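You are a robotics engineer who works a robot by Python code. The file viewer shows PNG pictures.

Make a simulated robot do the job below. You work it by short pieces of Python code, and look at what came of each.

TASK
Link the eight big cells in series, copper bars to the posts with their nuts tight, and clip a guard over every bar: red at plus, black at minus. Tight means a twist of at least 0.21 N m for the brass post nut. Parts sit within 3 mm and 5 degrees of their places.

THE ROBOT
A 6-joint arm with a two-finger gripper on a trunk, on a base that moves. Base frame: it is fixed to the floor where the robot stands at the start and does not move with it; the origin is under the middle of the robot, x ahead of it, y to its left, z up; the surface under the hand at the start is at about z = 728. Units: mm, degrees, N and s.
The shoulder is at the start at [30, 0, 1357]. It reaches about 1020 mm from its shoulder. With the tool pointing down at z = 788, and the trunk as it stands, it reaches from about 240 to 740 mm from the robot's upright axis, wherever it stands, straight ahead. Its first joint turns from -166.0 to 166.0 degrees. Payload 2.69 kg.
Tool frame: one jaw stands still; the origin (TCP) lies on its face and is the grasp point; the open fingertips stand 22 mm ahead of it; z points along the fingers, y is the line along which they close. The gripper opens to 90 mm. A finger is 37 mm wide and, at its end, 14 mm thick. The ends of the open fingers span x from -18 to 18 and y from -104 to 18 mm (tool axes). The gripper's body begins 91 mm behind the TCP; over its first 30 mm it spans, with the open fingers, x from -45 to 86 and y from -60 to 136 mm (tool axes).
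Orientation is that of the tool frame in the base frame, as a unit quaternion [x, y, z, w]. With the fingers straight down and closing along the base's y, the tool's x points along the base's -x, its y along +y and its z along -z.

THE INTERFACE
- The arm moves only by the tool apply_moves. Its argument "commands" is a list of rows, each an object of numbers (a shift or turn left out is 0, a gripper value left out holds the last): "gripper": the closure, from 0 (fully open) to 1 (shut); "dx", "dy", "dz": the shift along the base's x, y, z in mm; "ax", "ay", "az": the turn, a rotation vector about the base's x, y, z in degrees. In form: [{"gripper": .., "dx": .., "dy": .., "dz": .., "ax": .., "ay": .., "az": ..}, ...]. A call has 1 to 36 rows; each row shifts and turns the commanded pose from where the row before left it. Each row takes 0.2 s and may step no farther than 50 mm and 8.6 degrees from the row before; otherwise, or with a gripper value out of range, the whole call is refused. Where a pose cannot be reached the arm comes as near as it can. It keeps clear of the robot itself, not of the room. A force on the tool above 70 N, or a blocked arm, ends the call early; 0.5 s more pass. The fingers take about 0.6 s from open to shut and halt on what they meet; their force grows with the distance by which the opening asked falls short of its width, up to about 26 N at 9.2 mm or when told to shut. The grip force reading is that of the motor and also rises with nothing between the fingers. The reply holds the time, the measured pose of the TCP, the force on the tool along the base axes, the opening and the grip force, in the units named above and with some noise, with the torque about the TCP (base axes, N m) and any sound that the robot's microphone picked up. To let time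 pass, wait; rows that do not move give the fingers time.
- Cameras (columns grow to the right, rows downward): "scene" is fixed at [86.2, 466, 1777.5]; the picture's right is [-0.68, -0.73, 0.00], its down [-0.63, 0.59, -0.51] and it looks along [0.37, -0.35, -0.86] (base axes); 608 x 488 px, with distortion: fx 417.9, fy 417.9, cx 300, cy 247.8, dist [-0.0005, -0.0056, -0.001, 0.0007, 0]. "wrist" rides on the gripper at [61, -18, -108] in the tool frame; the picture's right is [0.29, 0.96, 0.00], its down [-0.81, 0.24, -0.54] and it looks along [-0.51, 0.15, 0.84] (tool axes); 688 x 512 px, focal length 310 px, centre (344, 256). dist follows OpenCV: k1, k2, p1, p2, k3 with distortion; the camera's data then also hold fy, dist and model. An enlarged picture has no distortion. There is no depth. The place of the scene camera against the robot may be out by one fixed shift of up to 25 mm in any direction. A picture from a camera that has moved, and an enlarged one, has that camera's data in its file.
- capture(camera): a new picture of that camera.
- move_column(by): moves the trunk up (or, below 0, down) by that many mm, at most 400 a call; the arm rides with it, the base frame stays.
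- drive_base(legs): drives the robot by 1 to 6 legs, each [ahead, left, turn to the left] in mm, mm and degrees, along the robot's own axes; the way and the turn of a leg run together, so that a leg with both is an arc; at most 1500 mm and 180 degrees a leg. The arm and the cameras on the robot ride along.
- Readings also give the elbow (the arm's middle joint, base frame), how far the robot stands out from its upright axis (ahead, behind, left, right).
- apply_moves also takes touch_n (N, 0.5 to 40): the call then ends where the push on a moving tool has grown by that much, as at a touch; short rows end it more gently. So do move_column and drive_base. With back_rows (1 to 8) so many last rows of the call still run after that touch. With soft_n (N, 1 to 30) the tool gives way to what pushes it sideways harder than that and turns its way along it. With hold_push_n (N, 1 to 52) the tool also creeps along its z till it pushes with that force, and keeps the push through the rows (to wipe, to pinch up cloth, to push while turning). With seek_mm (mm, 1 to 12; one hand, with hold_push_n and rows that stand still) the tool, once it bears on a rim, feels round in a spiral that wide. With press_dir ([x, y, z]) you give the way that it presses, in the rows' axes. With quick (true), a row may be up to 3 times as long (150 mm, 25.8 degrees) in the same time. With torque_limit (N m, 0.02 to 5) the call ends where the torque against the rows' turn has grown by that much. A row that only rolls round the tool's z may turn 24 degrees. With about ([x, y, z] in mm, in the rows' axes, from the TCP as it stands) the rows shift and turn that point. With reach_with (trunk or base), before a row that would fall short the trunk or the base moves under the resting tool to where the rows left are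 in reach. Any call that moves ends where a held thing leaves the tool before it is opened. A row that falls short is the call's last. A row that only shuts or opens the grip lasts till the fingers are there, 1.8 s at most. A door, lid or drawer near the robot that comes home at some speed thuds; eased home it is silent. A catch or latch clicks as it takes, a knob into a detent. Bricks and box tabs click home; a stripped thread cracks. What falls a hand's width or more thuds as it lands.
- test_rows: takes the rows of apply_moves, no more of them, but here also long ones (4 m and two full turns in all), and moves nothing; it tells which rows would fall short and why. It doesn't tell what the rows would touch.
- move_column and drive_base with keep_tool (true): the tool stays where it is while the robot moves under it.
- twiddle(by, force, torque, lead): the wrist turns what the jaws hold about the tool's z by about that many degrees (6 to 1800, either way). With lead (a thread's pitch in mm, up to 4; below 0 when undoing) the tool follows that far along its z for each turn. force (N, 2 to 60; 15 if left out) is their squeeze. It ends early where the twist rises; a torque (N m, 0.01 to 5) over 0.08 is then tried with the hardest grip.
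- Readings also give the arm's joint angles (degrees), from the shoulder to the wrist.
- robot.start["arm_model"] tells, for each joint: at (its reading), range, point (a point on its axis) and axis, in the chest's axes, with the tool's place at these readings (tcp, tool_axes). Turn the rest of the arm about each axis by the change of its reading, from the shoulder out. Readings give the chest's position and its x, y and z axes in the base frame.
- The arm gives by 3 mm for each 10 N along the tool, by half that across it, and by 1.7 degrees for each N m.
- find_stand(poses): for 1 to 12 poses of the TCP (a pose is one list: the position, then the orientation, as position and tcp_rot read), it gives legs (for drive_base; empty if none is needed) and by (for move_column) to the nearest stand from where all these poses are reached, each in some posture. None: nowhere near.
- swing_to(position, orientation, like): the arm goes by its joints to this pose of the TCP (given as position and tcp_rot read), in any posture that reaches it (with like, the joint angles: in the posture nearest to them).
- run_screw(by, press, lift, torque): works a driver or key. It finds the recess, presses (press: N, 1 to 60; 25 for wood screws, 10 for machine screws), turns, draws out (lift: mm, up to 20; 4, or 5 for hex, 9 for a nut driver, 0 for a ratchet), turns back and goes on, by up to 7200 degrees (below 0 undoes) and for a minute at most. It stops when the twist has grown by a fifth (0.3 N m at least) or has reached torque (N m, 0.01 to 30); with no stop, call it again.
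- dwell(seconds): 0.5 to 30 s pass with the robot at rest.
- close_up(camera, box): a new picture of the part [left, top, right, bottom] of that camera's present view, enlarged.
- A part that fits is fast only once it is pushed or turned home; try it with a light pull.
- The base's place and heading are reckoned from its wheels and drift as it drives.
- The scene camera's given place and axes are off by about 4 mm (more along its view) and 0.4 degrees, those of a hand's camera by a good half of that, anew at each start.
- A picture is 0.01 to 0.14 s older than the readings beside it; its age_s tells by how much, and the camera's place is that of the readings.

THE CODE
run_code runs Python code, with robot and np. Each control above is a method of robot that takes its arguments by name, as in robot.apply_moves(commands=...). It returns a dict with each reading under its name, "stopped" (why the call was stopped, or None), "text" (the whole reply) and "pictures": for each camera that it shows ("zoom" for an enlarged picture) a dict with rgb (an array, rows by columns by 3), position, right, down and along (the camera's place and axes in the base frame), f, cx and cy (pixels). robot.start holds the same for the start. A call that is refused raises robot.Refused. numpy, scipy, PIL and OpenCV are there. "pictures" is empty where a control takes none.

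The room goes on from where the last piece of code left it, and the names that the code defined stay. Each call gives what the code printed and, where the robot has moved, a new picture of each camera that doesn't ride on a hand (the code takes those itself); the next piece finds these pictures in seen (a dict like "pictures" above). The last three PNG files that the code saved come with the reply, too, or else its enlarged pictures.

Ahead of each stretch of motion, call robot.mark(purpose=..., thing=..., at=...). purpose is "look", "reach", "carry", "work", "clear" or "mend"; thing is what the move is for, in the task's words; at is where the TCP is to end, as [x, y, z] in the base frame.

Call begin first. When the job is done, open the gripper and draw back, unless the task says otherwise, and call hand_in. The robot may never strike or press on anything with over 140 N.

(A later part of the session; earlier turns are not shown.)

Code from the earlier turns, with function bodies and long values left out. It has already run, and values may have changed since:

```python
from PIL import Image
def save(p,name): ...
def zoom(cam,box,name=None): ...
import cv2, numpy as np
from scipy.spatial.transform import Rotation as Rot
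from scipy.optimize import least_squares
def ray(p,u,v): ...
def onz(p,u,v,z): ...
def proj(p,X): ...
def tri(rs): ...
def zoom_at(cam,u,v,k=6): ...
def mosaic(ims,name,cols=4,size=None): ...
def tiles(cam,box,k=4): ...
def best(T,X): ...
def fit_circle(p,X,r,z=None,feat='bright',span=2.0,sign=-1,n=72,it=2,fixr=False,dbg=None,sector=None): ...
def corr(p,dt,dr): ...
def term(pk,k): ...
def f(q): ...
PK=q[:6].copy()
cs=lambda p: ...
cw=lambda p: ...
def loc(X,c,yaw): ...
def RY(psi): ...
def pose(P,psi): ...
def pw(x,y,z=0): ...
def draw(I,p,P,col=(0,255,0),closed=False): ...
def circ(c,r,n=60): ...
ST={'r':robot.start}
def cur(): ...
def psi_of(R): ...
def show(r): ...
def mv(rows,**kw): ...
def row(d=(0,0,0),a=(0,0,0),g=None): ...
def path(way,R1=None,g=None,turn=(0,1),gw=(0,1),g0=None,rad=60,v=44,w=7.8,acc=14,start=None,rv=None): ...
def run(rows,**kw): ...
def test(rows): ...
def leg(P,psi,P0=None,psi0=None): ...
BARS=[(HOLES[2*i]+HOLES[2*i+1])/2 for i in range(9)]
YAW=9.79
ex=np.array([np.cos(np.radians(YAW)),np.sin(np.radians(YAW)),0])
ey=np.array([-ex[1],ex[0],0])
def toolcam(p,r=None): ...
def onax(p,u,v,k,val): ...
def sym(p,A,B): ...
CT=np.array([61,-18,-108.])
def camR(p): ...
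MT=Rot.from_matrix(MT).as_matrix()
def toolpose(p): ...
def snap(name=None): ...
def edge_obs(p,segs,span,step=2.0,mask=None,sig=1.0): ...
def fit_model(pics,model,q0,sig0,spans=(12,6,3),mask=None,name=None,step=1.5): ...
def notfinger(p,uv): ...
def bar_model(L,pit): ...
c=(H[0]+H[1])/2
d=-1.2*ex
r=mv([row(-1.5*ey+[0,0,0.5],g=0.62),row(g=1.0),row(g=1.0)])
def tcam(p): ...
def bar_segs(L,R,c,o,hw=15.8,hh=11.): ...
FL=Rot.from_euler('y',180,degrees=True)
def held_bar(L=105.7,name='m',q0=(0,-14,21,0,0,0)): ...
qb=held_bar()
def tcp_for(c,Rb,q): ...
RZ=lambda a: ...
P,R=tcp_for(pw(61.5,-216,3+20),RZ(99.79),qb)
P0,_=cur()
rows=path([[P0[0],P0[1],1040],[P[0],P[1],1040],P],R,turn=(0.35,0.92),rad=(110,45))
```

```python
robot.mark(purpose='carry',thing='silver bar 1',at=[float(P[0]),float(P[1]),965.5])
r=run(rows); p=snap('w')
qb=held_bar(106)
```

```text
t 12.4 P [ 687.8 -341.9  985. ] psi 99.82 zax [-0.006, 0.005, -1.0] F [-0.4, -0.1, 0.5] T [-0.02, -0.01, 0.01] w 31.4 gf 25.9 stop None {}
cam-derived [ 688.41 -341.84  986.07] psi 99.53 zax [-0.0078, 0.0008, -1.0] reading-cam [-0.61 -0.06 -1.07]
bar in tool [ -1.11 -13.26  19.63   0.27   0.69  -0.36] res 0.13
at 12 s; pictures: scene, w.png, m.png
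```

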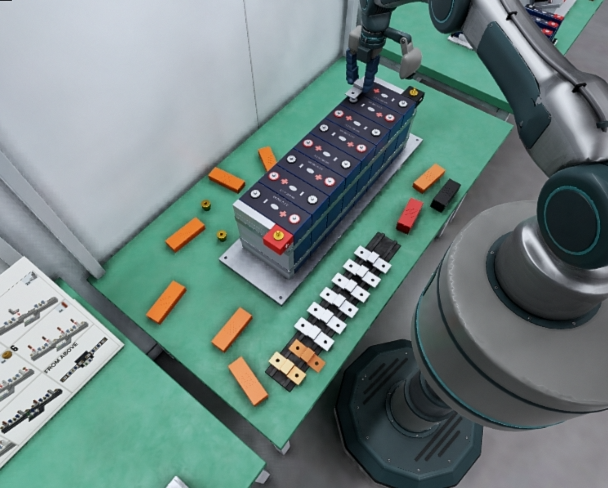

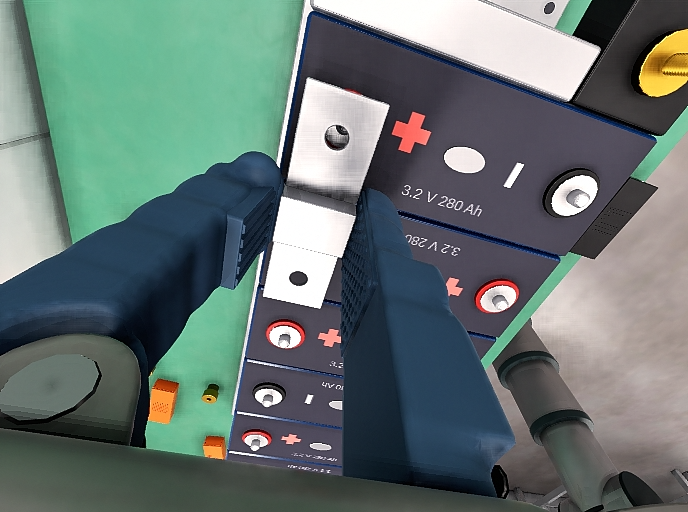

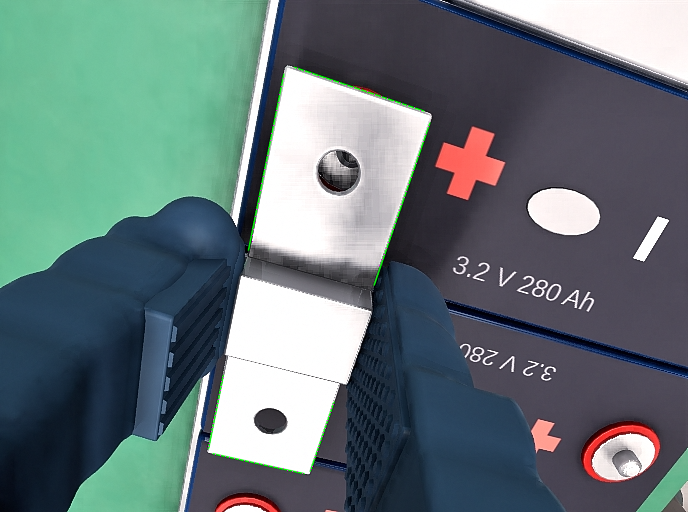

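```python
KEYS=[f'{i}{s}' for i in range(1,9) for s in 'nf']
def tl(k): return np.array([-61.5 if k[1]=='n' else 61.5,(4.5-int(k[0]))*72,0.])
COV=set()
def bluish(c): return (c[2]>1.6*c[0]+4) and (c[2]>1.15*c[1]) and c[2]<130
def see_pack(p0,skip=(),name=None,shift=(0,0,0),maxd=420):
    """pose of the pack in the camera's given frame, from the free terminal discs"""
    O=[];dbg=[]
    for k in KEYS:
        if k in skip or k in COV: continue
        X=pw(*tl(k))+shift
        if (X-p0['position'])@p0['along']<30 or np.linalg.norm(X-p0['position'])>maxd: continue
        uv=proj(p0,circ(X,12,16))
        if uv[:,0].min()<2 or uv[:,0].max()>686 or uv[:,1].min()<2 or uv[:,1].max()>510: continue
        u,v=proj(p0,X); patch=p0['rgb'][max(0,int(v)-7):int(v)+8,max(0,int(u)-7):int(u)+8].min(2)
        if (patch>120).mean()<0.12: continue
        sz=max(np.ptp(uv[:,0]),np.ptp(uv[:,1])); p=zoom_at('wrist',u,v,min(5,512/(sz*2.4)))
        Y,r_,res=fit_circle(p,X,10.9,span=5,it=4,dbg=dbg)
        ok=res<0.13 and abs(r_-10.9)<0.45
        print(' ',k,(Y-X)[:2],'r %.2f res %.3f'%(r_,res),ok)
        if ok: O.append((k,p,proj(p,Y),r_,Y))
    def f(q):
        R=Rot.from_euler('ZYX',q[3:6],degrees=True); r=[]
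        for k,p,uv,r_,Y in O:
            X=q[:3]+R.apply(tl(k)); dist=np.linalg.norm(X-p['position'])
            r+=list((proj(p,X)-uv)/p['f']/(0.0005+0.08/dist))
        return np.r_[r,(q[:3]-PK[:3]-shift)/[6,6,2.5],(q[3]-PK[3])/0.6,q[4:6]/0.3]
    s=least_squares(f,[*(PK[:3]+shift),PK[3],0,0]); q=s.x
    print('pack',q,'chi',np.sqrt((s.fun**2).mean()).round(2),len(O))
    if name and dbg: mosaic(dbg,name,6)
    return q
def pk_w(q,X): return q[:3]+Rot.from_euler('ZYX',q[3:6],degrees=True).apply(X)
def thing_in_pack(qp,qb,p0):
    Pt,Rt=toolpose(p0); Rp=Rot.from_euler('ZYX',qp[3:6],degrees=True)
    c=Rp.inv().apply(Pt+Rt.apply(qb[:3])-qp[:3]); R=Rp.inv()*Rt*FL*Rot.from_euler('ZYX',qb[3:6],degrees=True)
    return c,R.as_euler('ZYX',degrees=True)
qp=see_pack(p,skip=('7f','8f'),name='m'); print(thing_in_pack(qp,qb,p))
pz=zoom_at('wrist',337,137,6); I=pz['rgb'].copy()
draw(I,pz,circ(pk_w(qp,tl('8f')+[0,0,8]),3)); draw(I,pz,circ(pk_w(qp,tl('8f')+[0,0,0]),4),(255,255,0)); draw(I,pz,circ(pk_w(qp,tl('8f')+[0,0,-1.5]),14),(0,255,255)); Image.fromarray(I).save('z.png')
```

```text
4f [-1.32 -1.39] r 11.01 res 0.059 True
  5f [-1.16 -1.93] r 11.00 res 0.038 True
  6f [-0.95 -2.62] r 10.75 res 0.110 True
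  7n [-1.98 -3.2 ] r 10.95 res 0.046 True
  8n [-1.8  -3.84] r 10.97 res 0.048 True
pack [ 601.36 -139.21  943.84    9.83    0.09    0.01] chi 0.25 5
(array([  64.28, -213.42,   22.65]), array([89.98,  0.59, -0.02]))
at 12 s; pictures: m.png, z.png
```

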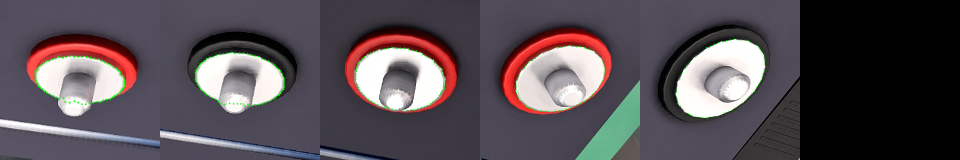

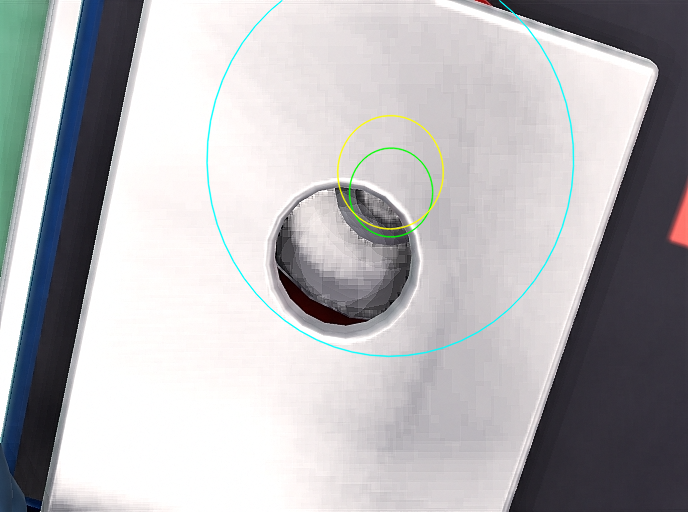

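```python
pz=zoom_at('wrist',*proj(p,pk_w(qp,tl('5f'))),6); I=pz['rgb'].copy()
for h,col in((0,(255,255,0)),(8,(0,255,0)),(10,(255,0,255))): draw(I,pz,circ(pk_w(qp,tl('5f')+[0,0,h]),3.9 if h<10 else 2.5),col)
Image.fromarray(I).save('z.png')
def corr_to(qp,qb,p0,c_loc,yaw_loc):
    Pt,Rt=toolpose(p0); Rp=Rot.from_euler('ZYX',qp[3:6],degrees=True)
    P,R=tcp_for(pk_w(qp,c_loc),Rp*RZ(yaw_loc),qb); return P-Pt,(R*Rt.inv()).as_rotvec(degrees=True)
d,a=corr_to(qp,qb,p,[61.5,-216,15.5],90); print(d,a)
r=mv([row(d*[0.8,0.8,0.5],a*0.8),row(d*[0.2,0.2,0.5],a*0.2)]); p=snap()
qp=see_pack(p,skip=('7f','8f'),shift=qp[:3]-PK[:3]); print(thing_in_pack(qp,qb,p))
pz=zoom_at('wrist',337,137,6)
```

```text
[-2.27 -3.22 -7.16] [0.57 0.12 0.02]
t 13.9 P [ 686.2 -344.3  977.5] psi 99.65 zax [-0.006, 0.015, -1.0] F [-0.4, 0.3, -0.2] T [-0.02, -0.04, -0.02] w 31.4 gf 26.0 stop None {}
cam-derived [ 684.67 -345.49  977.79] psi 99.52 zax [-0.0064, 0.0105, -0.9999] reading-cam [ 1.53  1.19 -0.29]
  4f [-1.04 -0.96] r 10.93 res 0.064 True
  5f [-0.97 -0.86] r 10.90 res 0.042 True
  6f [-0.91 -0.74] r 10.83 res 0.075 True
  7n [-0.88 -0.43] r 10.85 res 0.056 True
  8n [-0.78 -0.39] r 10.87 res 0.055 True
pack [ 600.26 -139.59  943.65    9.84    0.11    0.01] chi 0.13 5
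(array([  61.15, -216.03,   14.61]), array([89.95,  0.05, -0.21]))
at 14 s; pictures: scene, z.png
```

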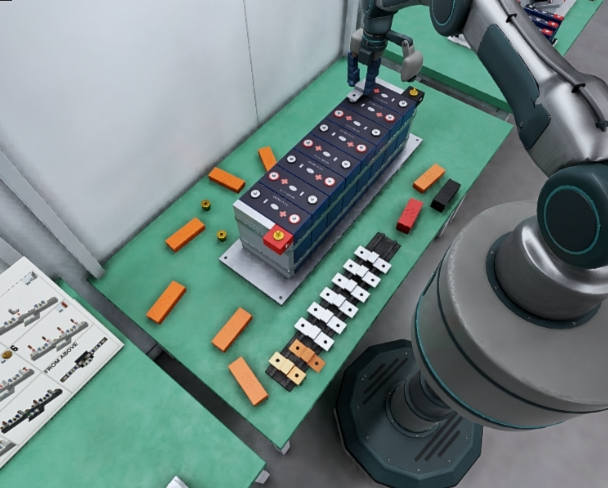

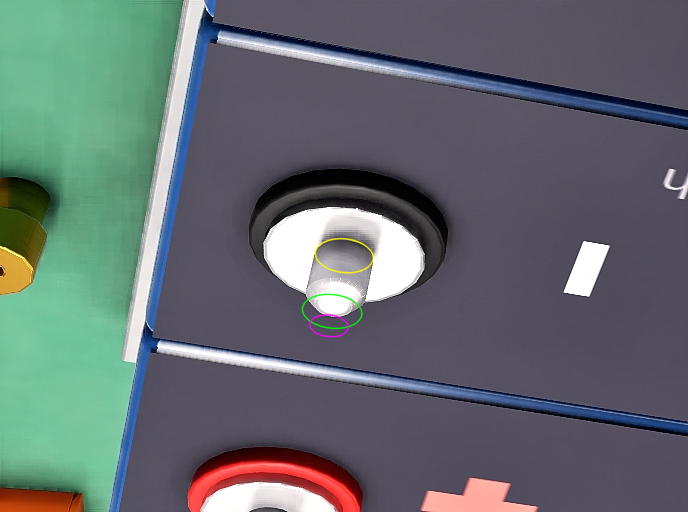

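```python
d,a=corr_to(qp,qb,p,[61.5,-216,3],90); print(d,a)
r=mv([row([d[0],d[1],-4]),row((0,0,-3)),row((0,0,-2)),row((0,0,-1.5)),row((0,0,-1.5)),row((0,0,-1)),row((0,0,-1))],touch_n=4); p=snap('w')
qb2=held_bar(106)
qp=see_pack(p,skip=('7f','8f'),shift=qp[:3]-PK[:3]); print(thing_in_pack(qp,qb2,p))
```

```text
[  0.39   0.08 -11.57] [0.01 0.22 0.05]
t 15.5 P [ 685.7 -344.9  966.2] psi 99.65 zax [-0.004, 0.008, -1.0] F [1.2, -0.7, 2.8] T [-0.17, -0.12, 0.0] w 31.4 gf 25.8 stop None {}
cam-derived [ 685.65 -343.91  965.77] psi 99.58 zax [-0.0033, 0.0049, -1.0] reading-cam [ 0.05 -0.99  0.43]
bar in tool [ -1.29 -13.26  19.91   0.25   0.65  -0.17] res 0.17
  4f [ 0.26 -1.05] r 11.84 res 0.293 False
  5f [ 0.93 -1.14] r 10.82 res 0.047 True
  6f [ 0.96 -0.31] r 10.78 res 0.072 True
  7n [1.89 0.37] r 10.77 res 0.064 True
  8n [1.92 0.92] r 10.81 res 0.050 True
pack [ 600.7  -138.6   942.47    9.91    0.06   -0.04] chi 0.17 4
(array([  61.54, -215.56,    3.27]), array([89.92,  0.3 , -0.1 ]))
at 15 s; pictures: scene, w.png, m.png
```

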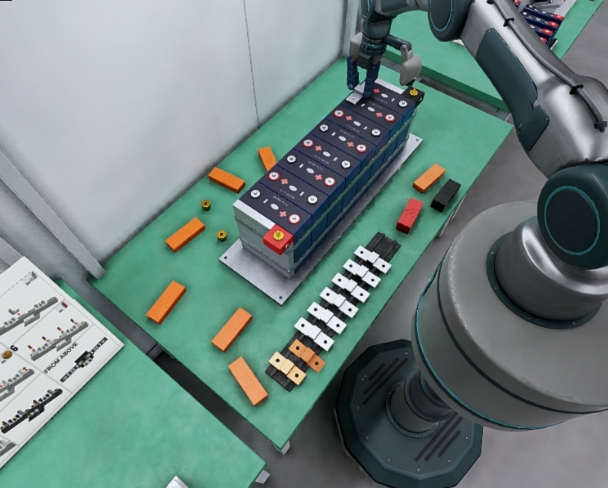

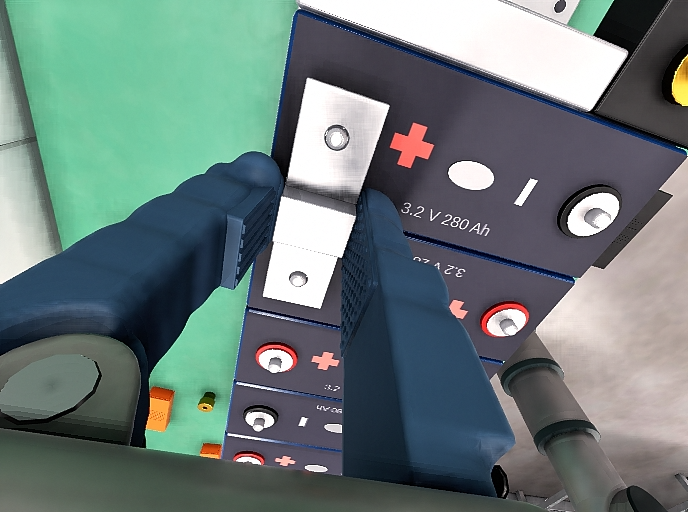

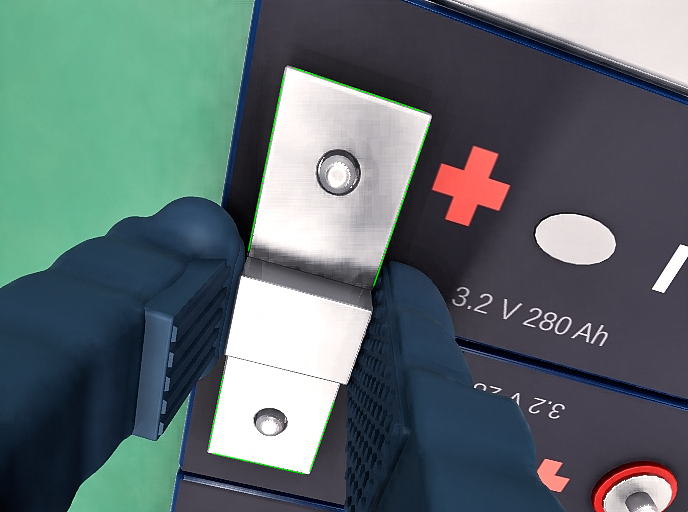

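```python
COV|={'7f','8f'}
SH=np.array([-1.4,-3.6,0.7])   # the pack as the hand camera sees it with the hand turned to 100 degrees
BOFF=np.array([1.0,0.9,0.]); GB=0.52
def rest_bar(c0,yaw0=YAW,L=106,name='m',tilt=0):
    p=zoom('wrist',[210,30,480,340])
    def m(q,p):
        R=Rot.from_euler('ZYX',q[3:6],degrees=True); c=np.array(q[:3]); return bar_segs(L,R,c,R.inv().apply(p['position']-c))
    q,res=fit_model([p],m,[*c0,yaw0,tilt,0],[3,3,2,2,0.5,0.5],spans=(22,12,6,3,2),mask=notfinger,name=name)
    print('bar at rest',q,'res %.2f'%res); return q,res
def let_go(thing,g,back=2.0,up=0.):
    P,R=cur(); robot.mark(purpose='clear',thing=thing,at=[float(P[0]),float(P[1]),float(P[2]+25)])
    y=R.apply([0,1,0]); return [row(g=g),row(back*y+[0,0,up])]
def reach_bar(i,thing,prev):
    rows=let_go(prev,GB); P0,Rs=cur(); 
    rows+=[row((0,0,8))]
    r=mv(rows); P0,Rs=cur()
    tgt=BARS[i]+BOFF+16.5*ey; tgt[2]=773
    robot.mark(purpose='reach',thing=thing,at=[float(tgt[0]),float(tgt[1]),755.5])
    rows=path([[P0[0],P0[1],1035],[tgt[0],tgt[1],1035],tgt],RY(YAW),turn=(0.06,0.6),rad=(40,105)); t=test(rows); assert 'every row' in t,t
    run(rows); snap()
    return rest_bar(BARS[i]+BOFF)
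q,res=reach_bar(1,'silver bar 2','silver bar 1')
print(loc(ST['cam'][0],q[:3],q[3]))
zoom('scene',[335,70,405,126],'z')
```

```text
t 16.8 P [ 683.7 -345.7  970.7] psi 99.65 zax [-0.01, 0.013, -1.0] F [-0.9, -0.7, -0.2] T [0.03, 0.02, 0.01] w 43.1 gf 0.1 stop None {}
t 22.1 P [353.6 -42.6 773.6] psi 9.98 zax [-0.002, 0.002, -1.0] F [-0.7, 0.3, -0.7] T [0.03, 0.01, 0.0] w 43.1 gf 0.1 stop None {}
cam-derived [355.15 -42.81 773.59] psi 9.81 zax [-0.0026, 0.0014, -1.0] reading-cam [-1.55  0.21  0.01]
bar at rest [357.74 -59.78 733.62   9.83   0.45   0.04] res 0.10
[ 0.35 17.16 39.97]
at 22 s; pictures: scene, m.png, z.png
```

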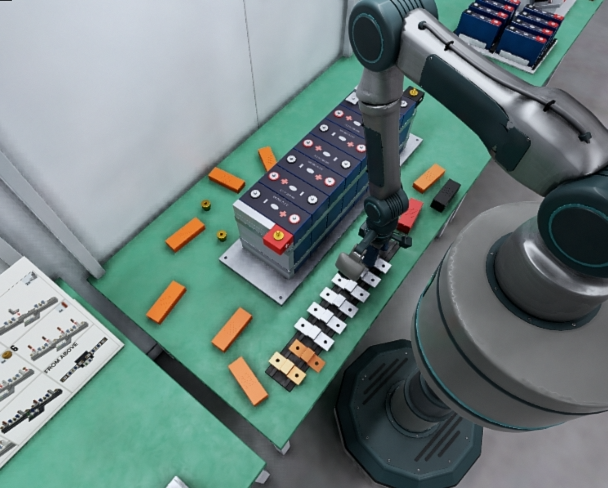

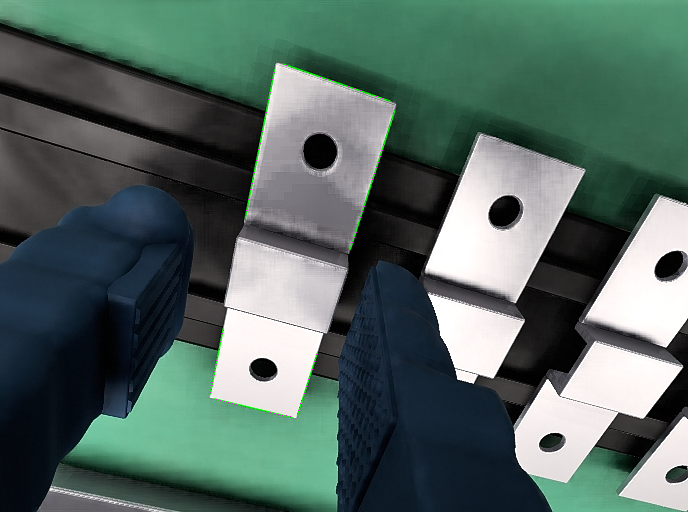

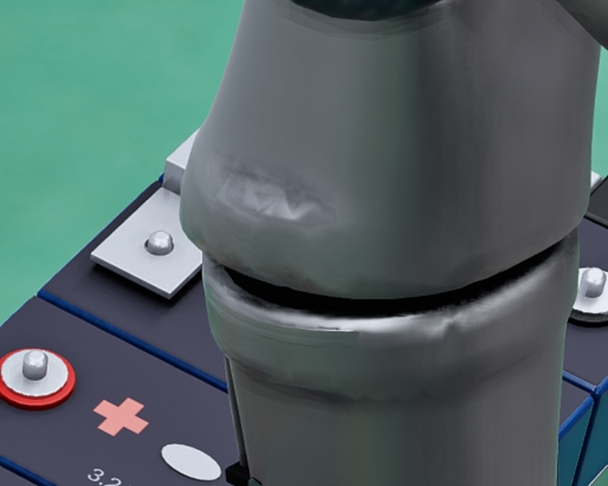

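```python
def grip_bar(q,L=106,h=21.8,gap=15.6):
    Pt,Rt=ST['cam']; Rb=Rot.from_euler('ZYX',[q[3],0,0],degrees=True); y=Rb.apply([0,1,0])
    tgt=q[:3]+gap*y+[0,0,h]; d=tgt-Pt; a=(RY(q[3])*Rt.inv()).as_rotvec(degrees=True)
    mv([row(d*[0.7,0.7,0.45],a*0.7),row(d*[0.3,0.3,0.35],a*0.3),row(d*[0,0,0.2]),row(-1.5*y,g=0.62),row(g=1.0),row(g=1.0)])
    snap(); return held_bar(L)
def carry_bar(thing,c_loc,qb,skip,L=106,hov=19,yaw=90,sh=None):
    sh=SH if sh is None else sh
    P,R=tcp_for(pw(*c_loc,hov)+sh,RZ(YAW+yaw),qb); P0,_=cur()
    robot.mark(purpose='carry',thing=thing,at=[float(P[0]),float(P[1]),965.5])
    rows=path([[P0[0],P0[1],1040],[P[0],P[1],1040],P],R,turn=(0.38,0.92),rad=(100,45)); t=test(rows); assert 'every row' in t,t
    run(rows); p=snap('w'); qb=held_bar(L,q0=qb); qp=see_pack(p,skip=skip,shift=sh); print('in pack',thing_in_pack(qp,qb,p)); return qb,qp,p
qb=grip_bar(q)
assert 29<ST['r']['grip_width']<33
qb,qp,p=carry_bar('silver bar 2',(61.5,-72),qb,('5f','6f'))
```

```text
t 23.9 P [355.3 -46.2 754.4] psi 9.98 zax [0.003, -0.006, -1.0] F [0.6, 0.1, -0.1] T [-0.01, 0.0, -0.01] w 31.4 gf 26.2 stop None {}
cam-derived [354.85 -47.07 755.44] psi 9.89 zax [-0.0023, -0.0044, -1.0] reading-cam [ 0.45  0.87 -1.04]
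bar in tool [  0.32 -13.22  21.29   0.26   0.36  -0.02] res 0.12
t 29.3 P [ 658.6 -201.8  984.1] psi 99.41 zax [-0.0, 0.006, -1.0] F [0.7, 0.2, 0.0] T [-0.02, 0.02, -0.04] w 31.4 gf 25.5 stop None {}
cam-derived [ 657.61 -200.66  984.48] psi 99.28 zax [-0.0018, 0.004, -1.0] reading-cam [ 0.99 -1.14 -0.38]
bar in tool [  0.12 -13.2   21.21   0.31   0.67   0.07] res 0.17
  2f [ 0.23 -1.81] r 10.84 res 0.058 True
  3f [ 0.17 -1.32] r 10.83 res 0.051 True
  4f [ 0.18 -0.94] r 10.62 res 0.096 True
  5n [0.57 0.03] r 10.81 res 0.057 True
  6n [0.52 0.35] r 10.83 res 0.048 True
pack [ 600.62 -138.61  942.35    9.79    0.17    0.01] chi 0.22 5
in pack (array([ 58.71, -70.99,  21.08]), array([89.79,  0.43, -0.03]))
at 29 s; pictures: scene, w.png, m.png
```

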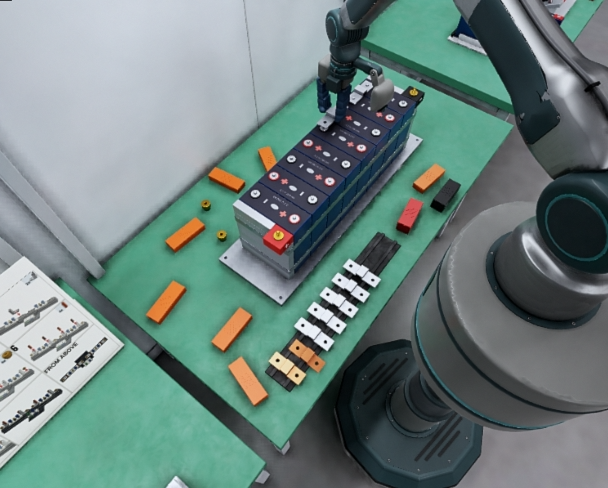

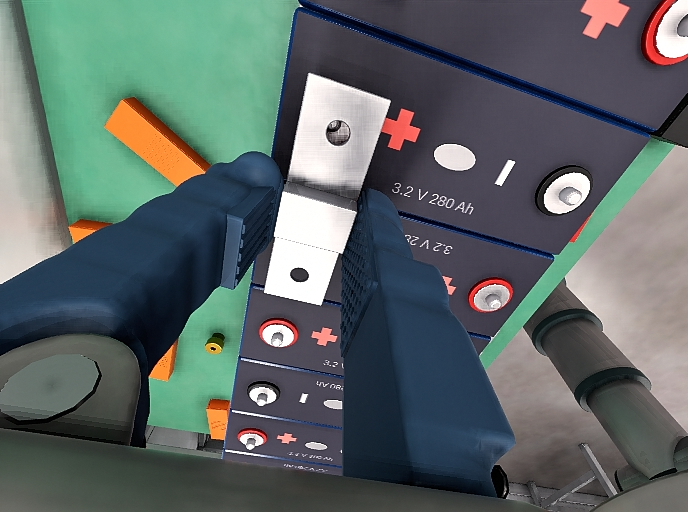

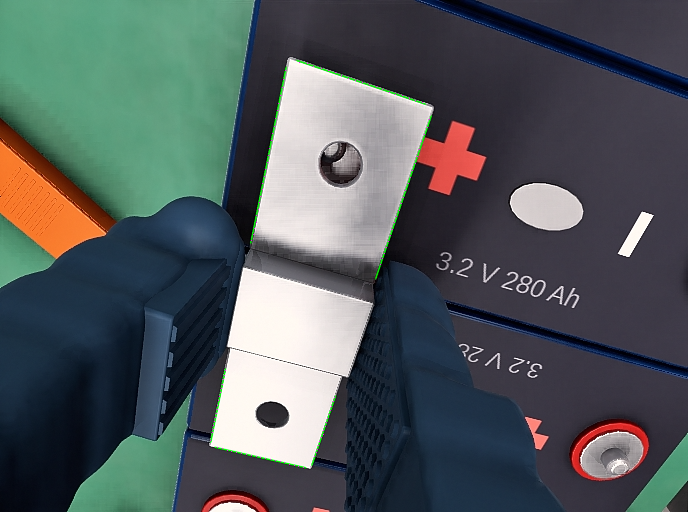

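```python
def seat_bar(c_loc,qb,qp,p,skip,L=106,h1=13,yaw=90,tol=0.9):
    for it in range(3):
        d,a=corr_to(qp,qb,p,[*c_loc,h1],yaw)
        if it>0 and np.hypot(*d[:2])<tol+0.5 and abs(a[2])<0.7: break
        mv([row(d*[0.8,0.8,0.5],a*0.8),row(d*[0.2,0.2,0.5],a*0.2)]); p=snap()
        qp=see_pack(p,skip=skip,shift=qp[:3]-PK[:3]); print('in pack',thing_in_pack(qp,qb,p))
    d,a=corr_to(qp,qb,p,[*c_loc,3],yaw); print(d,a); D=-d[2]+1.8
    st=np.array([2,D-7.5,2,1.5,1,1])
    mv([row([d[0],d[1],-st[0]],[0,0,a[2]])]+[row((0,0,-s)) for s in st[1:]],touch_n=4); p=snap('w')
    qb=held_bar(L,q0=qb); qp=see_pack(p,skip=skip,shift=qp[:3]-PK[:3]); c,e=thing_in_pack(qp,qb,p); print('SEATED?',c,e); return c,e
c,e=seat_bar((61.5,-72),qb,qp,p,('5f','6f'))
```

```text
t 30.1 P [ 662.3 -201.1  976.3] psi 99.33 zax [-0.007, 0.014, -1.0] F [-0.1, 0.1, -0.1] T [0.01, -0.01, 0.0] w 31.4 gf 26.3 stop None {}
cam-derived [ 662.22 -201.19  976.09] psi 99.30 zax [-0.008, 0.0132, -0.9999] reading-cam [0.08 0.09 0.21]
  2f [1.18 1.47] r 10.99 res 0.057 True
  3f [1.38 0.96] r 10.97 res 0.046 True
  4f [1.53 0.62] r 10.90 res 0.077 True
  5n [1.35 0.34] r 10.88 res 0.072 True
  6n [1.58 0.17] r 10.90 res 0.044 True
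pack [ 602.26 -138.4   942.67    9.86    0.05    0.09] chi 0.13 5
in pack (array([ 61.39, -72.05,  12.3 ]), array([89.75, -0.07,  0.34]))
[-0.03  0.03 -9.38] [-0.01 -0.35  0.25]
t 31.5 P [ 662.6 -201.9  967. ] psi 99.90 zax [-0.004, 0.011, -1.0] F [0.0, -0.1, 3.1] T [-0.19, -0.07, 0.02] w 31.4 gf 26.2 stop None {}
cam-derived [ 661.82 -201.47  968.08] psi 99.73 zax [-0.0058, 0.0107, -0.9999] reading-cam [ 0.78 -0.43 -1.08]
bar in tool [  0.2  -13.22  21.1    0.27   0.7    0.16] res 0.15
  2f [-1.43  2.2 ] r 11.00 res 0.049 True
  3f [-1.29  1.48] r 11.02 res 0.052 True
  4f [-1.15  0.83] r 10.95 res 0.091 True
  5n [-1.83  0.18] r 10.92 res 0.089 True
  6n [-1.65 -0.27] r 10.94 res 0.044 True
pack [ 601.34 -138.68  943.53    9.8     0.01    0.06] chi 0.11 5
SEATED? [ 62.04 -72.14   3.5 ] [90.21  0.11  0.37]
at 32 s; pictures: scene, w.png, m.png
```

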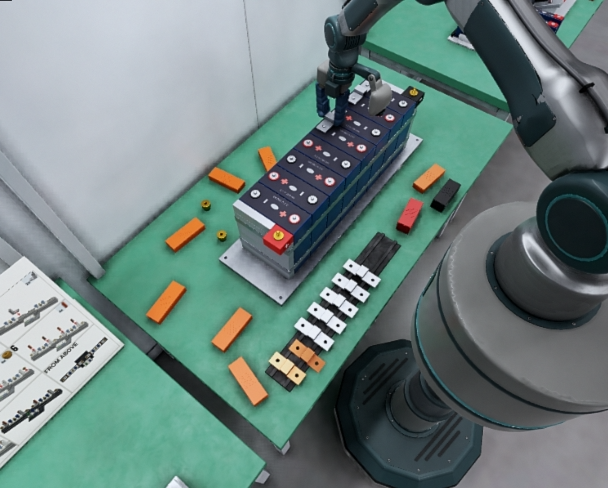

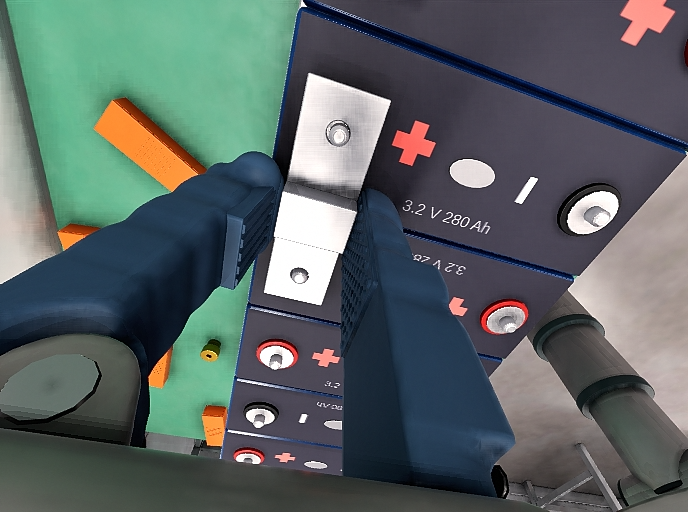

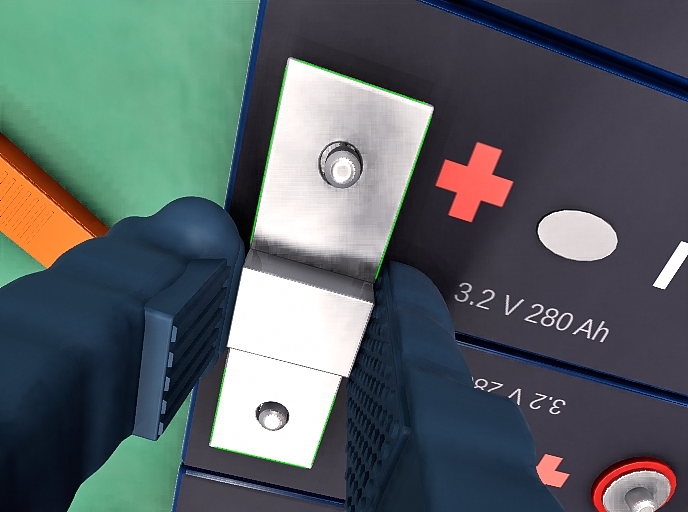

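```python
COV|={'5f','6f'}
def seat_bar(c_loc,qb,qp,p,skip,L=106,yaw=90):
    d,a=corr_to(qp,qb,p,[*c_loc,3],yaw); print(d,a); D=-d[2]; u=max(D-9,0)
    rows=[row([d[0]*0.75,d[1]*0.75,-u*0.5],a*0.75),row([d[0]*0.25,d[1]*0.25,-u*0.5],a*0.25)]
    rest=D-u+1.8
    rows+=[row((0,0,-s*rest/10.8)) for s in(1.5,2,2.3,2,1.5,1.5)]
    mv(rows,touch_n=4); p=snap('w')
    qb=held_bar(L,q0=qb); qp=see_pack(p,skip=skip,shift=qp[:3]-PK[:3]); c,e=thing_in_pack(qp,qb,p); print('SEATED?',c,e); return c,e,qb,qp,p
def do_bar(i,c_loc,keys):
    global qb,qp,p
    q,res=reach_bar(i,f'silver bar {i+1}',f'silver bar {i}')
    assert res<0.3 and np.linalg.norm(q[:3]-BARS[i])<5
    qb=grip_bar(q); assert 29<ST['r']['grip_width']<33
    qb,qp,p=carry_bar(f'silver bar {i+1}',c_loc,qb,keys,hov=17)
    c,e=thing_in_pack(qp,qb,p); assert np.hypot(*(c[:2]-c_loc))<6
    c,e,qb,qp,p=seat_bar(c_loc,qb,qp,p,keys)
    ok=c[2]<4.3 and np.hypot(*(c[:2]-c_loc))<1.6
    if ok: COV.update(keys)
    return ok
print(do_bar(2,(61.5,72),('3f','4f')))
```

```text
t 32.7 P [ 659.5 -201.6  973.3] psi 99.98 zax [0.001, 0.017, -1.0] F [-0.3, -0.4, 0.7] T [-0.01, -0.03, 0.02] w 43.2 gf 0.0 stop None {}
t 38.4 P [345.9   9.8 773.4] psi 9.87 zax [-0.002, 0.002, -1.0] F [-0.7, -0.4, 0.1] T [0.0, 0.05, 0.0] w 43.2 gf 0.0 stop None {}
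cam-derived [344.23   8.51 773.96] psi 9.75 zax [-0.0031, 0.0012, -1.0] reading-cam [ 1.67  1.29 -0.56]
bar at rest [346.26  -7.41 734.     9.81   0.48   0.02] res 0.10
t 40.2 P [345.9   7.2 755.4] psi 9.98 zax [-0.004, 0.002, -1.0] F [-0.3, 0.0, 1.2] T [0.01, 0.01, -0.01] w 31.3 gf 25.6 stop None {}
cam-derived [344.18   6.98 754.37] psi 9.77 zax [-0.0072, 0.0027, -1.0] reading-cam [1.72 0.22 1.03]
bar in tool [ -0.08 -13.25  20.96   0.2    0.02  -0.54] res 0.14
t 44.7 P [ 624.1  -58.8 1023.9] psi 98.43 zax [-0.02, 0.007, -1.0] F [-0.6, -0.9, 0.2] T [0.0, -0.11, 0.0] w 0.0 gf 18.9 stop stopped in row 21: the held thing left the tool; the commanded pose is now the measured one {}
cam-derived [ 624.78  -58.44 1023.13] psi 98.27 zax [-0.0208, 0.0026, -0.9998] reading-cam [-0.68 -0.36  0.77]
bar in tool [  1.08 -12.4    8.59   1.09  11.24  -0.63] res 0.75
  1f [ 0.86 -0.48] r 10.86 res 0.043 True
  3n [1.23 0.14] r 10.84 res 0.050 True
  4n [1.27 0.32] r 10.85 res 0.043 True
pack [ 601.72 -138.57  942.79    9.85    0.04   -0.04] chi 0.11 3
in pack (array([48.58, 73.59, 71.57]), array([89.73, 10.85,  0.5 ]))
Traceback (most recent call last):
  File "code33", line 21, in <module>
    print(do_bar(2,(61.5,72),('3f','4f')))
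          ~~~~~~^^^^^^^^^^^^^^^^^^^^^^^^^
  File "code33", line 16, in do_bar
    c,e=thing_in_pack(qp,qb,p); assert np.hypot(*(c[:2]-c_loc))<6
                                       ^^^^^^^^^^^^^^^^^^^^^^^^^^
AssertionError
at 45 s; pictures: scene, w.png, m.png
```

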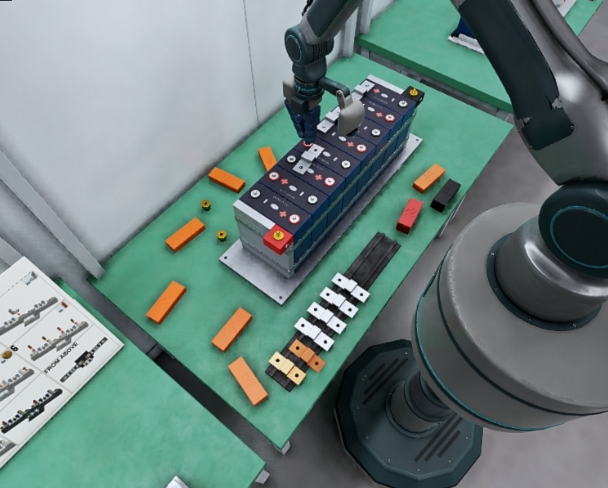

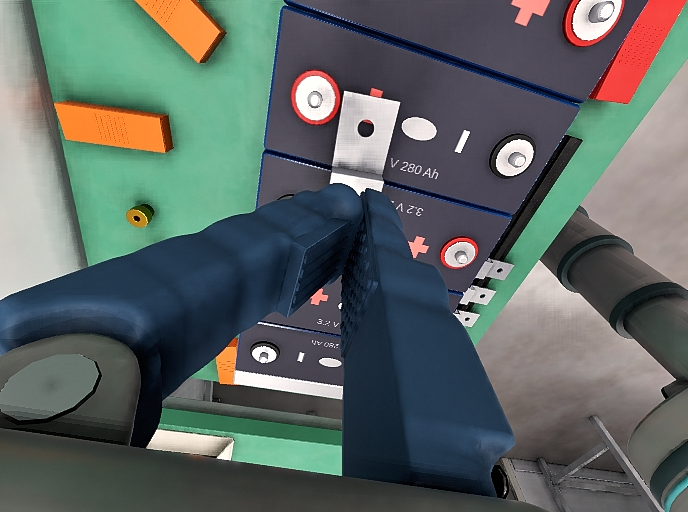

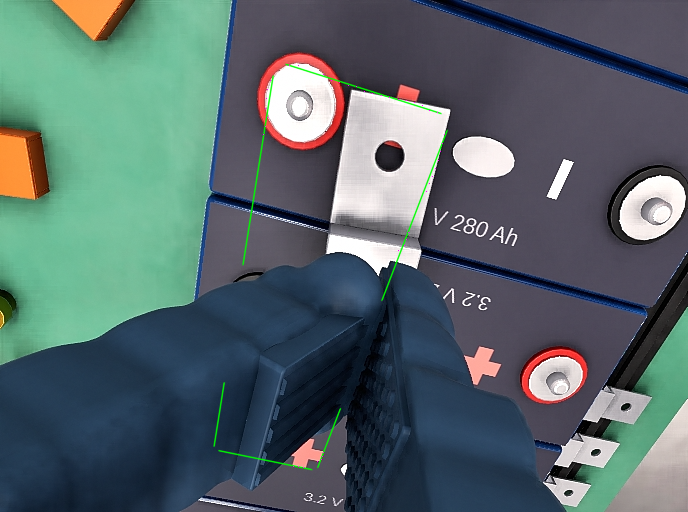

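```python
print(ST['r']['text'])
ps=cs(zoom('scene',[275,130,345,186],'z')); pw_=zoom('wrist',[270,50,450,220],'f1')
for uv in[(344,91),(401,101)]: print(loc(onz(p,*uv,PK[2]-2),qp[:3],qp[3]))
```

```text
t: 44.7
position: [624.1, -58.8, 1023.9]
tcp_rot: [0.757, -0.653, -0.01, 0.004]
wrist_force: [-0.6, -0.9, 0.2]
wrist_torque: [0.0, -0.11, 0.0]
grip_width: 0.0
gripper_force: 18.9
joint angles: [5.7, 55.9, 0.0, 90.1, 0.3, 35.0, -104.4]
elbow: [387.6, -35.5, 1551.8]
joints allow a turn about the tool's z of: [270.0, -60.0]
trunk travel left (down, up): [-425.0, 115.0]
robot x, y, heading: [-1.2, 0.1, -0.1]
stands out: [690.0, 270.0, 270.0, 270.0]
chest position: [2.7, -0.0, 1355.5]
chest axes: [[1.0, 0.0, -0.0023], [0.0, 1.0, 0.0002], [0.0023, -0.0002, 1.0]]
stopped in row 21: the held thing left the tool; the commanded pose is now the measured one
[47.48 28.47 -2.23]
[15.77 24.92 -2.23]
at 45 s; pictures: z.png, f1.png
```

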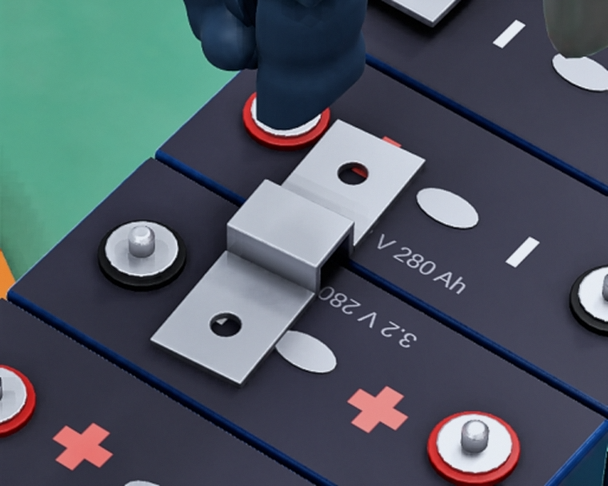

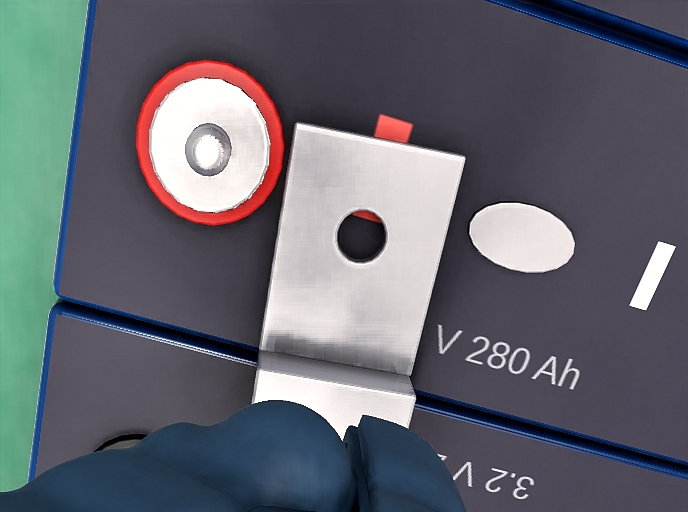

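```python
def m(q,p):
    R=Rot.from_euler('ZYX',q[3:6],degrees=True); c=np.array(q[:3]); return bar_segs(106,R,c,R.inv().apply(p['position']-c))
qs,res=fit_model([ps],m,[*pw(25.7,79.4,-2),YAW+96.4,0,0],[3,3,1,2,0.5,0.5],spans=(16,8,4,2),name='z'); print(loc(qs[:3],PK[:3],PK[3]),qs[3]-YAW,res)
yb=qs[3]; c0=qs[:3]+SH; Rb=RZ(yb)
tgt=c0+Rb.apply([-7.5,15.8,38])
robot.mark(purpose='mend',thing='silver bar 3',at=[float(tgt[0]),float(tgt[1]),float(c0[2]+21)])
rows=path([tgt+[0,0,18],tgt],RY(yb),g=0.56,acc=9,turn=(0,0.7)); print(len(rows)); run(rows); p=snap('w')
q,res=rest_bar(c0,yb); print(loc(ST['cam'][0],q[:3],q[3]))
```

```text
[28.82 77.13 -3.31] 95.09379814933453 0.5079853355215855
5
t 46.3 P [605.6 -69.3 975. ] psi 104.70 zax [0.0, -0.003, -1.0] F [-0.2, -0.1, 0.4] T [0.01, -0.04, -0.01] w 39.7 gf 0.1 stop None {}
cam-derived [604.8  -68.54 975.89] psi 104.56 zax [-0.0004, -0.006, -1.0] reading-cam [ 0.8  -0.76 -0.89]
bar at rest [614.91 -54.84 940.55 104.85   0.22  -0.01] res 0.09
[-10.65  13.28  35.33]
at 46 s; pictures: scene, z.png, w.png, m.png
```

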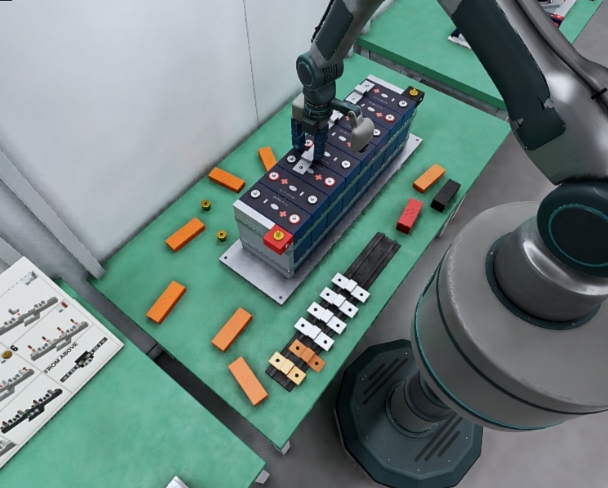

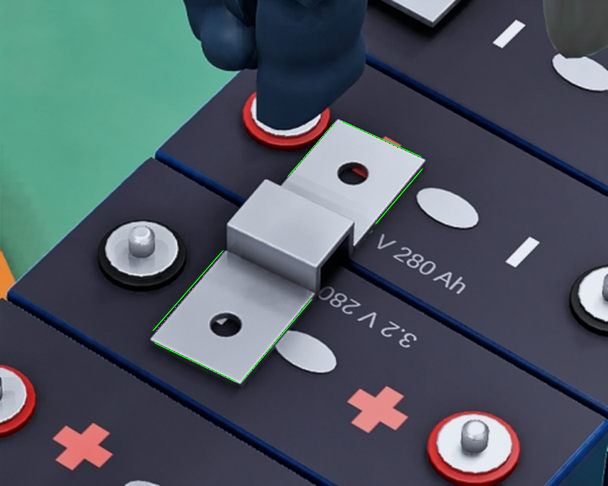

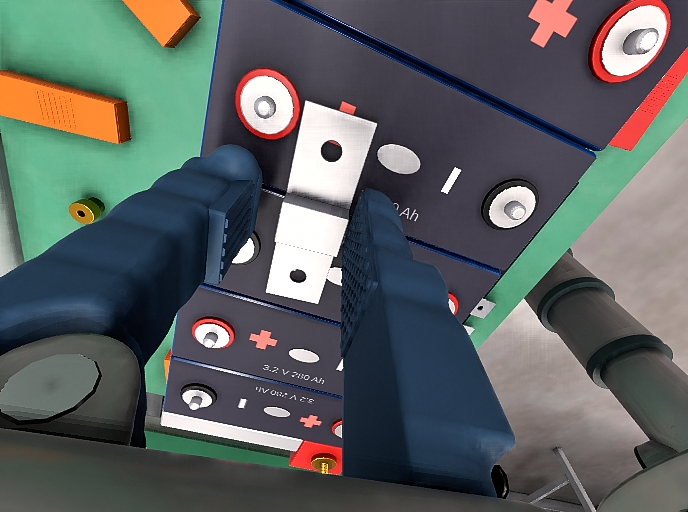

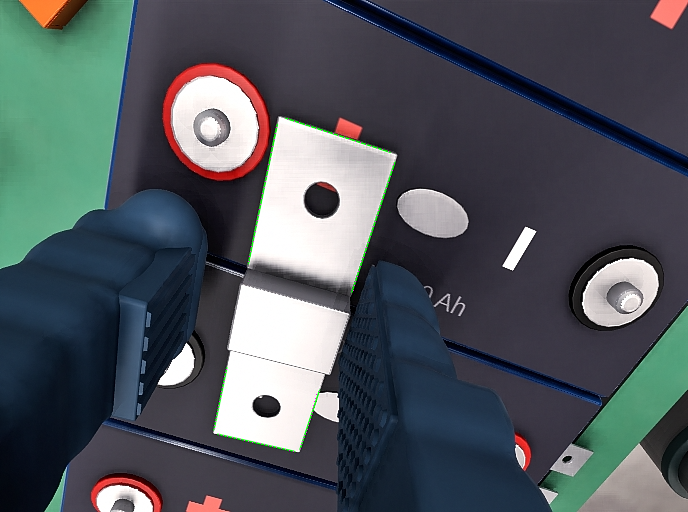

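```python
Pt,Rt=ST['cam']; Rb=RZ(q[3]); y=Rb.apply([0,1,0])
d=q[:3]+Rb.apply([-8.5,15.6,21])-Pt; a=(RY(q[3])*Rt.inv()).as_rotvec(degrees=True); print(d,a)
mv([row([d[0]*0.8,d[1]*0.8,-2],a*0.8),row([d[0]*0.2,d[1]*0.2,-3],a*0.2),row((0,0,-4)),row((0,0,-3)),row((0,0,-1.5)),row((0,0,-1.5)),row((0,0,-1.2)),row((0,0,-1))],touch_n=2.5); snap()
mv([row(-1.5*y,g=0.62),row(g=1.0),row(g=1.0)]); snap('w')
qb=held_bar(106,q0=(-8.5,-13.3,20.5,0,0,0))
```

```text
[ -2.79   1.49 -14.33] [ 0.35 -0.02  0.28]
t 48.3 P [602.2 -67.8 961.4] psi 105.21 zax [0.005, 0.004, -1.0] F [-0.2, 0.6, 2.1] T [0.01, 0.0, -0.01] w 39.7 gf 0.1 stop stopped in row 8: the force on the tool changed by as much as was asked; the commanded pose now lies on the row's line, as far along as the tool got {}
cam-derived [602.56 -66.35 961.41] psi 105.06 zax [0.0046, -0.0007, -1.0] reading-cam [-0.36 -1.45 -0.01]
t 49.1 P [602.4 -67.6 961.5] psi 105.21 zax [0.002, 0.003, -1.0] F [-0.5, -0.3, 2.0] T [-0.02, 0.02, 0.0] w 30.6 gf 26.2 stop None {}
cam-derived [602.8  -66.17 961.5 ] psi 105.05 zax [0.003, 0.0, -1.0] reading-cam [-0.4  -1.43 -0.  ]
bar in tool [ -8.34 -13.18  20.51  -0.23   0.38  -0.63] res 0.11
at 49 s; pictures: scene, w.png, m.png
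```

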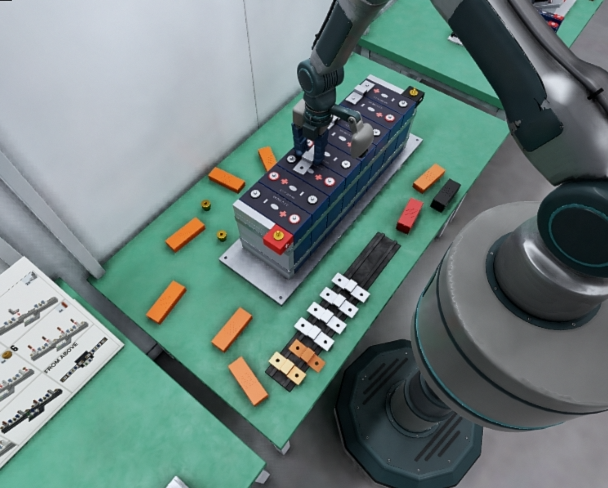

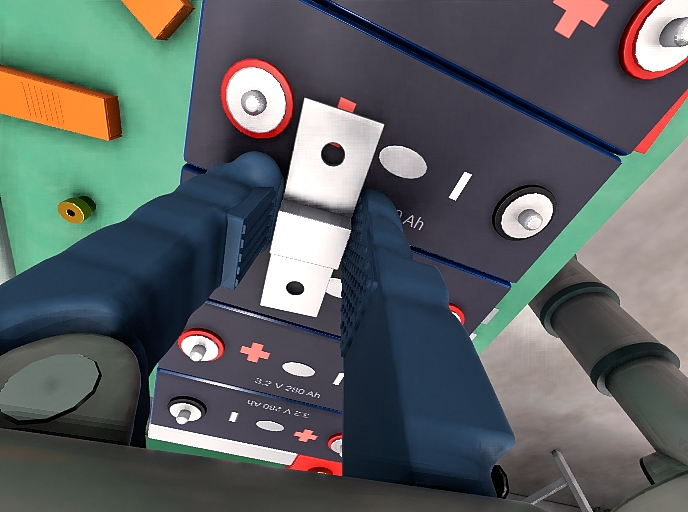

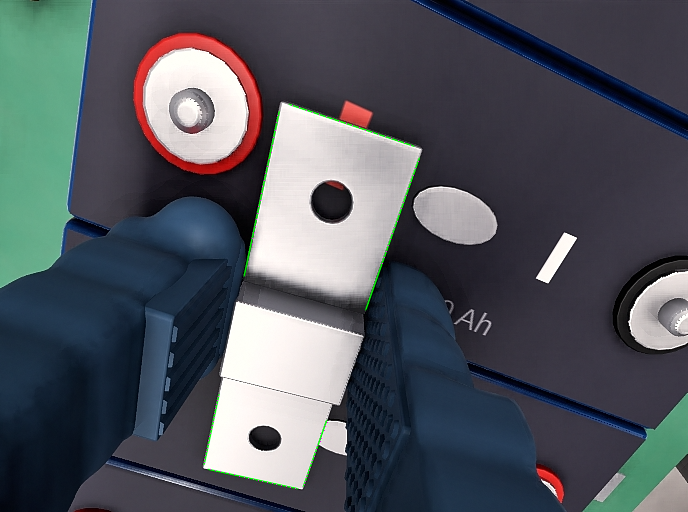

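```python
c_loc=(61.5,72); keys=('3f','4f')
P,R=tcp_for(pw(*c_loc,17)+SH,RZ(YAW+90),qb); P0,_=cur()
robot.mark(purpose='carry',thing='silver bar 3',at=[float(P[0]),float(P[1]),965.5])
rows=path([[P0[0],P0[1],P[2]+4],P],R,turn=(0.35,0.95),rad=10,acc=7); print(len(rows))
r=run(rows); assert not r['stopped']
p=snap('w'); qb=held_bar(106,q0=qb); qp=see_pack(p,skip=keys,shift=SH); c,e=thing_in_pack(qp,qb,p); print(c,e)
assert np.hypot(*(c[:2]-c_loc))<5 and c[2]>11
c,e,qb,qp,p=seat_bar(c_loc,qb,qp,p,keys)
```

```text
6
t 50.8 P [638.4 -68.  980.7] psi 100.30 zax [-0.014, 0.009, -1.0] F [0.4, 0.5, 0.0] T [0.03, -0.01, 0.03] w 30.6 gf 25.6 stop None {}
cam-derived [639.21 -67.89 980.09] psi 100.09 zax [-0.0128, 0.0038, -0.9999] reading-cam [-0.81 -0.11  0.61]
bar in tool [ -8.25 -13.21  19.81  -0.17   0.81  -1.65] res 0.13
  1f [ 2.06 -1.59] r 10.81 res 0.043 True
  2f [ 2.1  -1.07] r 10.68 res 0.122 True
  3n [ 3.08 -0.17] r 10.75 res 0.058 True
  4n [3.12 0.47] r 10.78 res 0.046 True
pack [ 602.63 -138.33  941.83    9.85    0.06    0.03] chi 0.21 4
[61.01 71.58 18.37] [90.09  0.5  -1.03]
[  0.76   0.41 -15.22] [ 0.32  1.1  -0.09]
t 53.1 P [640.  -68.  966.5] psi 99.80 zax [-0.033, 0.01, -0.999] F [-2.2, -1.1, 1.7] T [-0.08, -0.02, 0.09] w 30.6 gf 25.7 stop stopped in row 8: the force on the tool changed by as much as was asked; the commanded pose now lies on the row's line, as far along as the tool got {}
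cam-derived [639.6  -67.91 966.65] psi 99.64 zax [-0.0347, 0.0072, -0.9994] reading-cam [ 0.4  -0.09 -0.15]
bar in tool [ -8.24 -13.22  20.01  -0.17   0.8   -0.71] res 0.13
  1f [-1.26  1.07] r 11.01 res 0.054 True
  2f [-1.18  0.51] r 10.96 res 0.061 True
  3n [-2.13  0.02] r 10.95 res 0.064 True
  4n [-1.98 -0.56] r 10.96 res 0.045 True
pack [ 601.64 -139.    942.71    9.77    0.06    0.03] chi 0.13 4
SEATED? [62.04 72.09  3.65] [89.72  0.09  1.12]
at 53 s; pictures: scene, w.png, m.png
```

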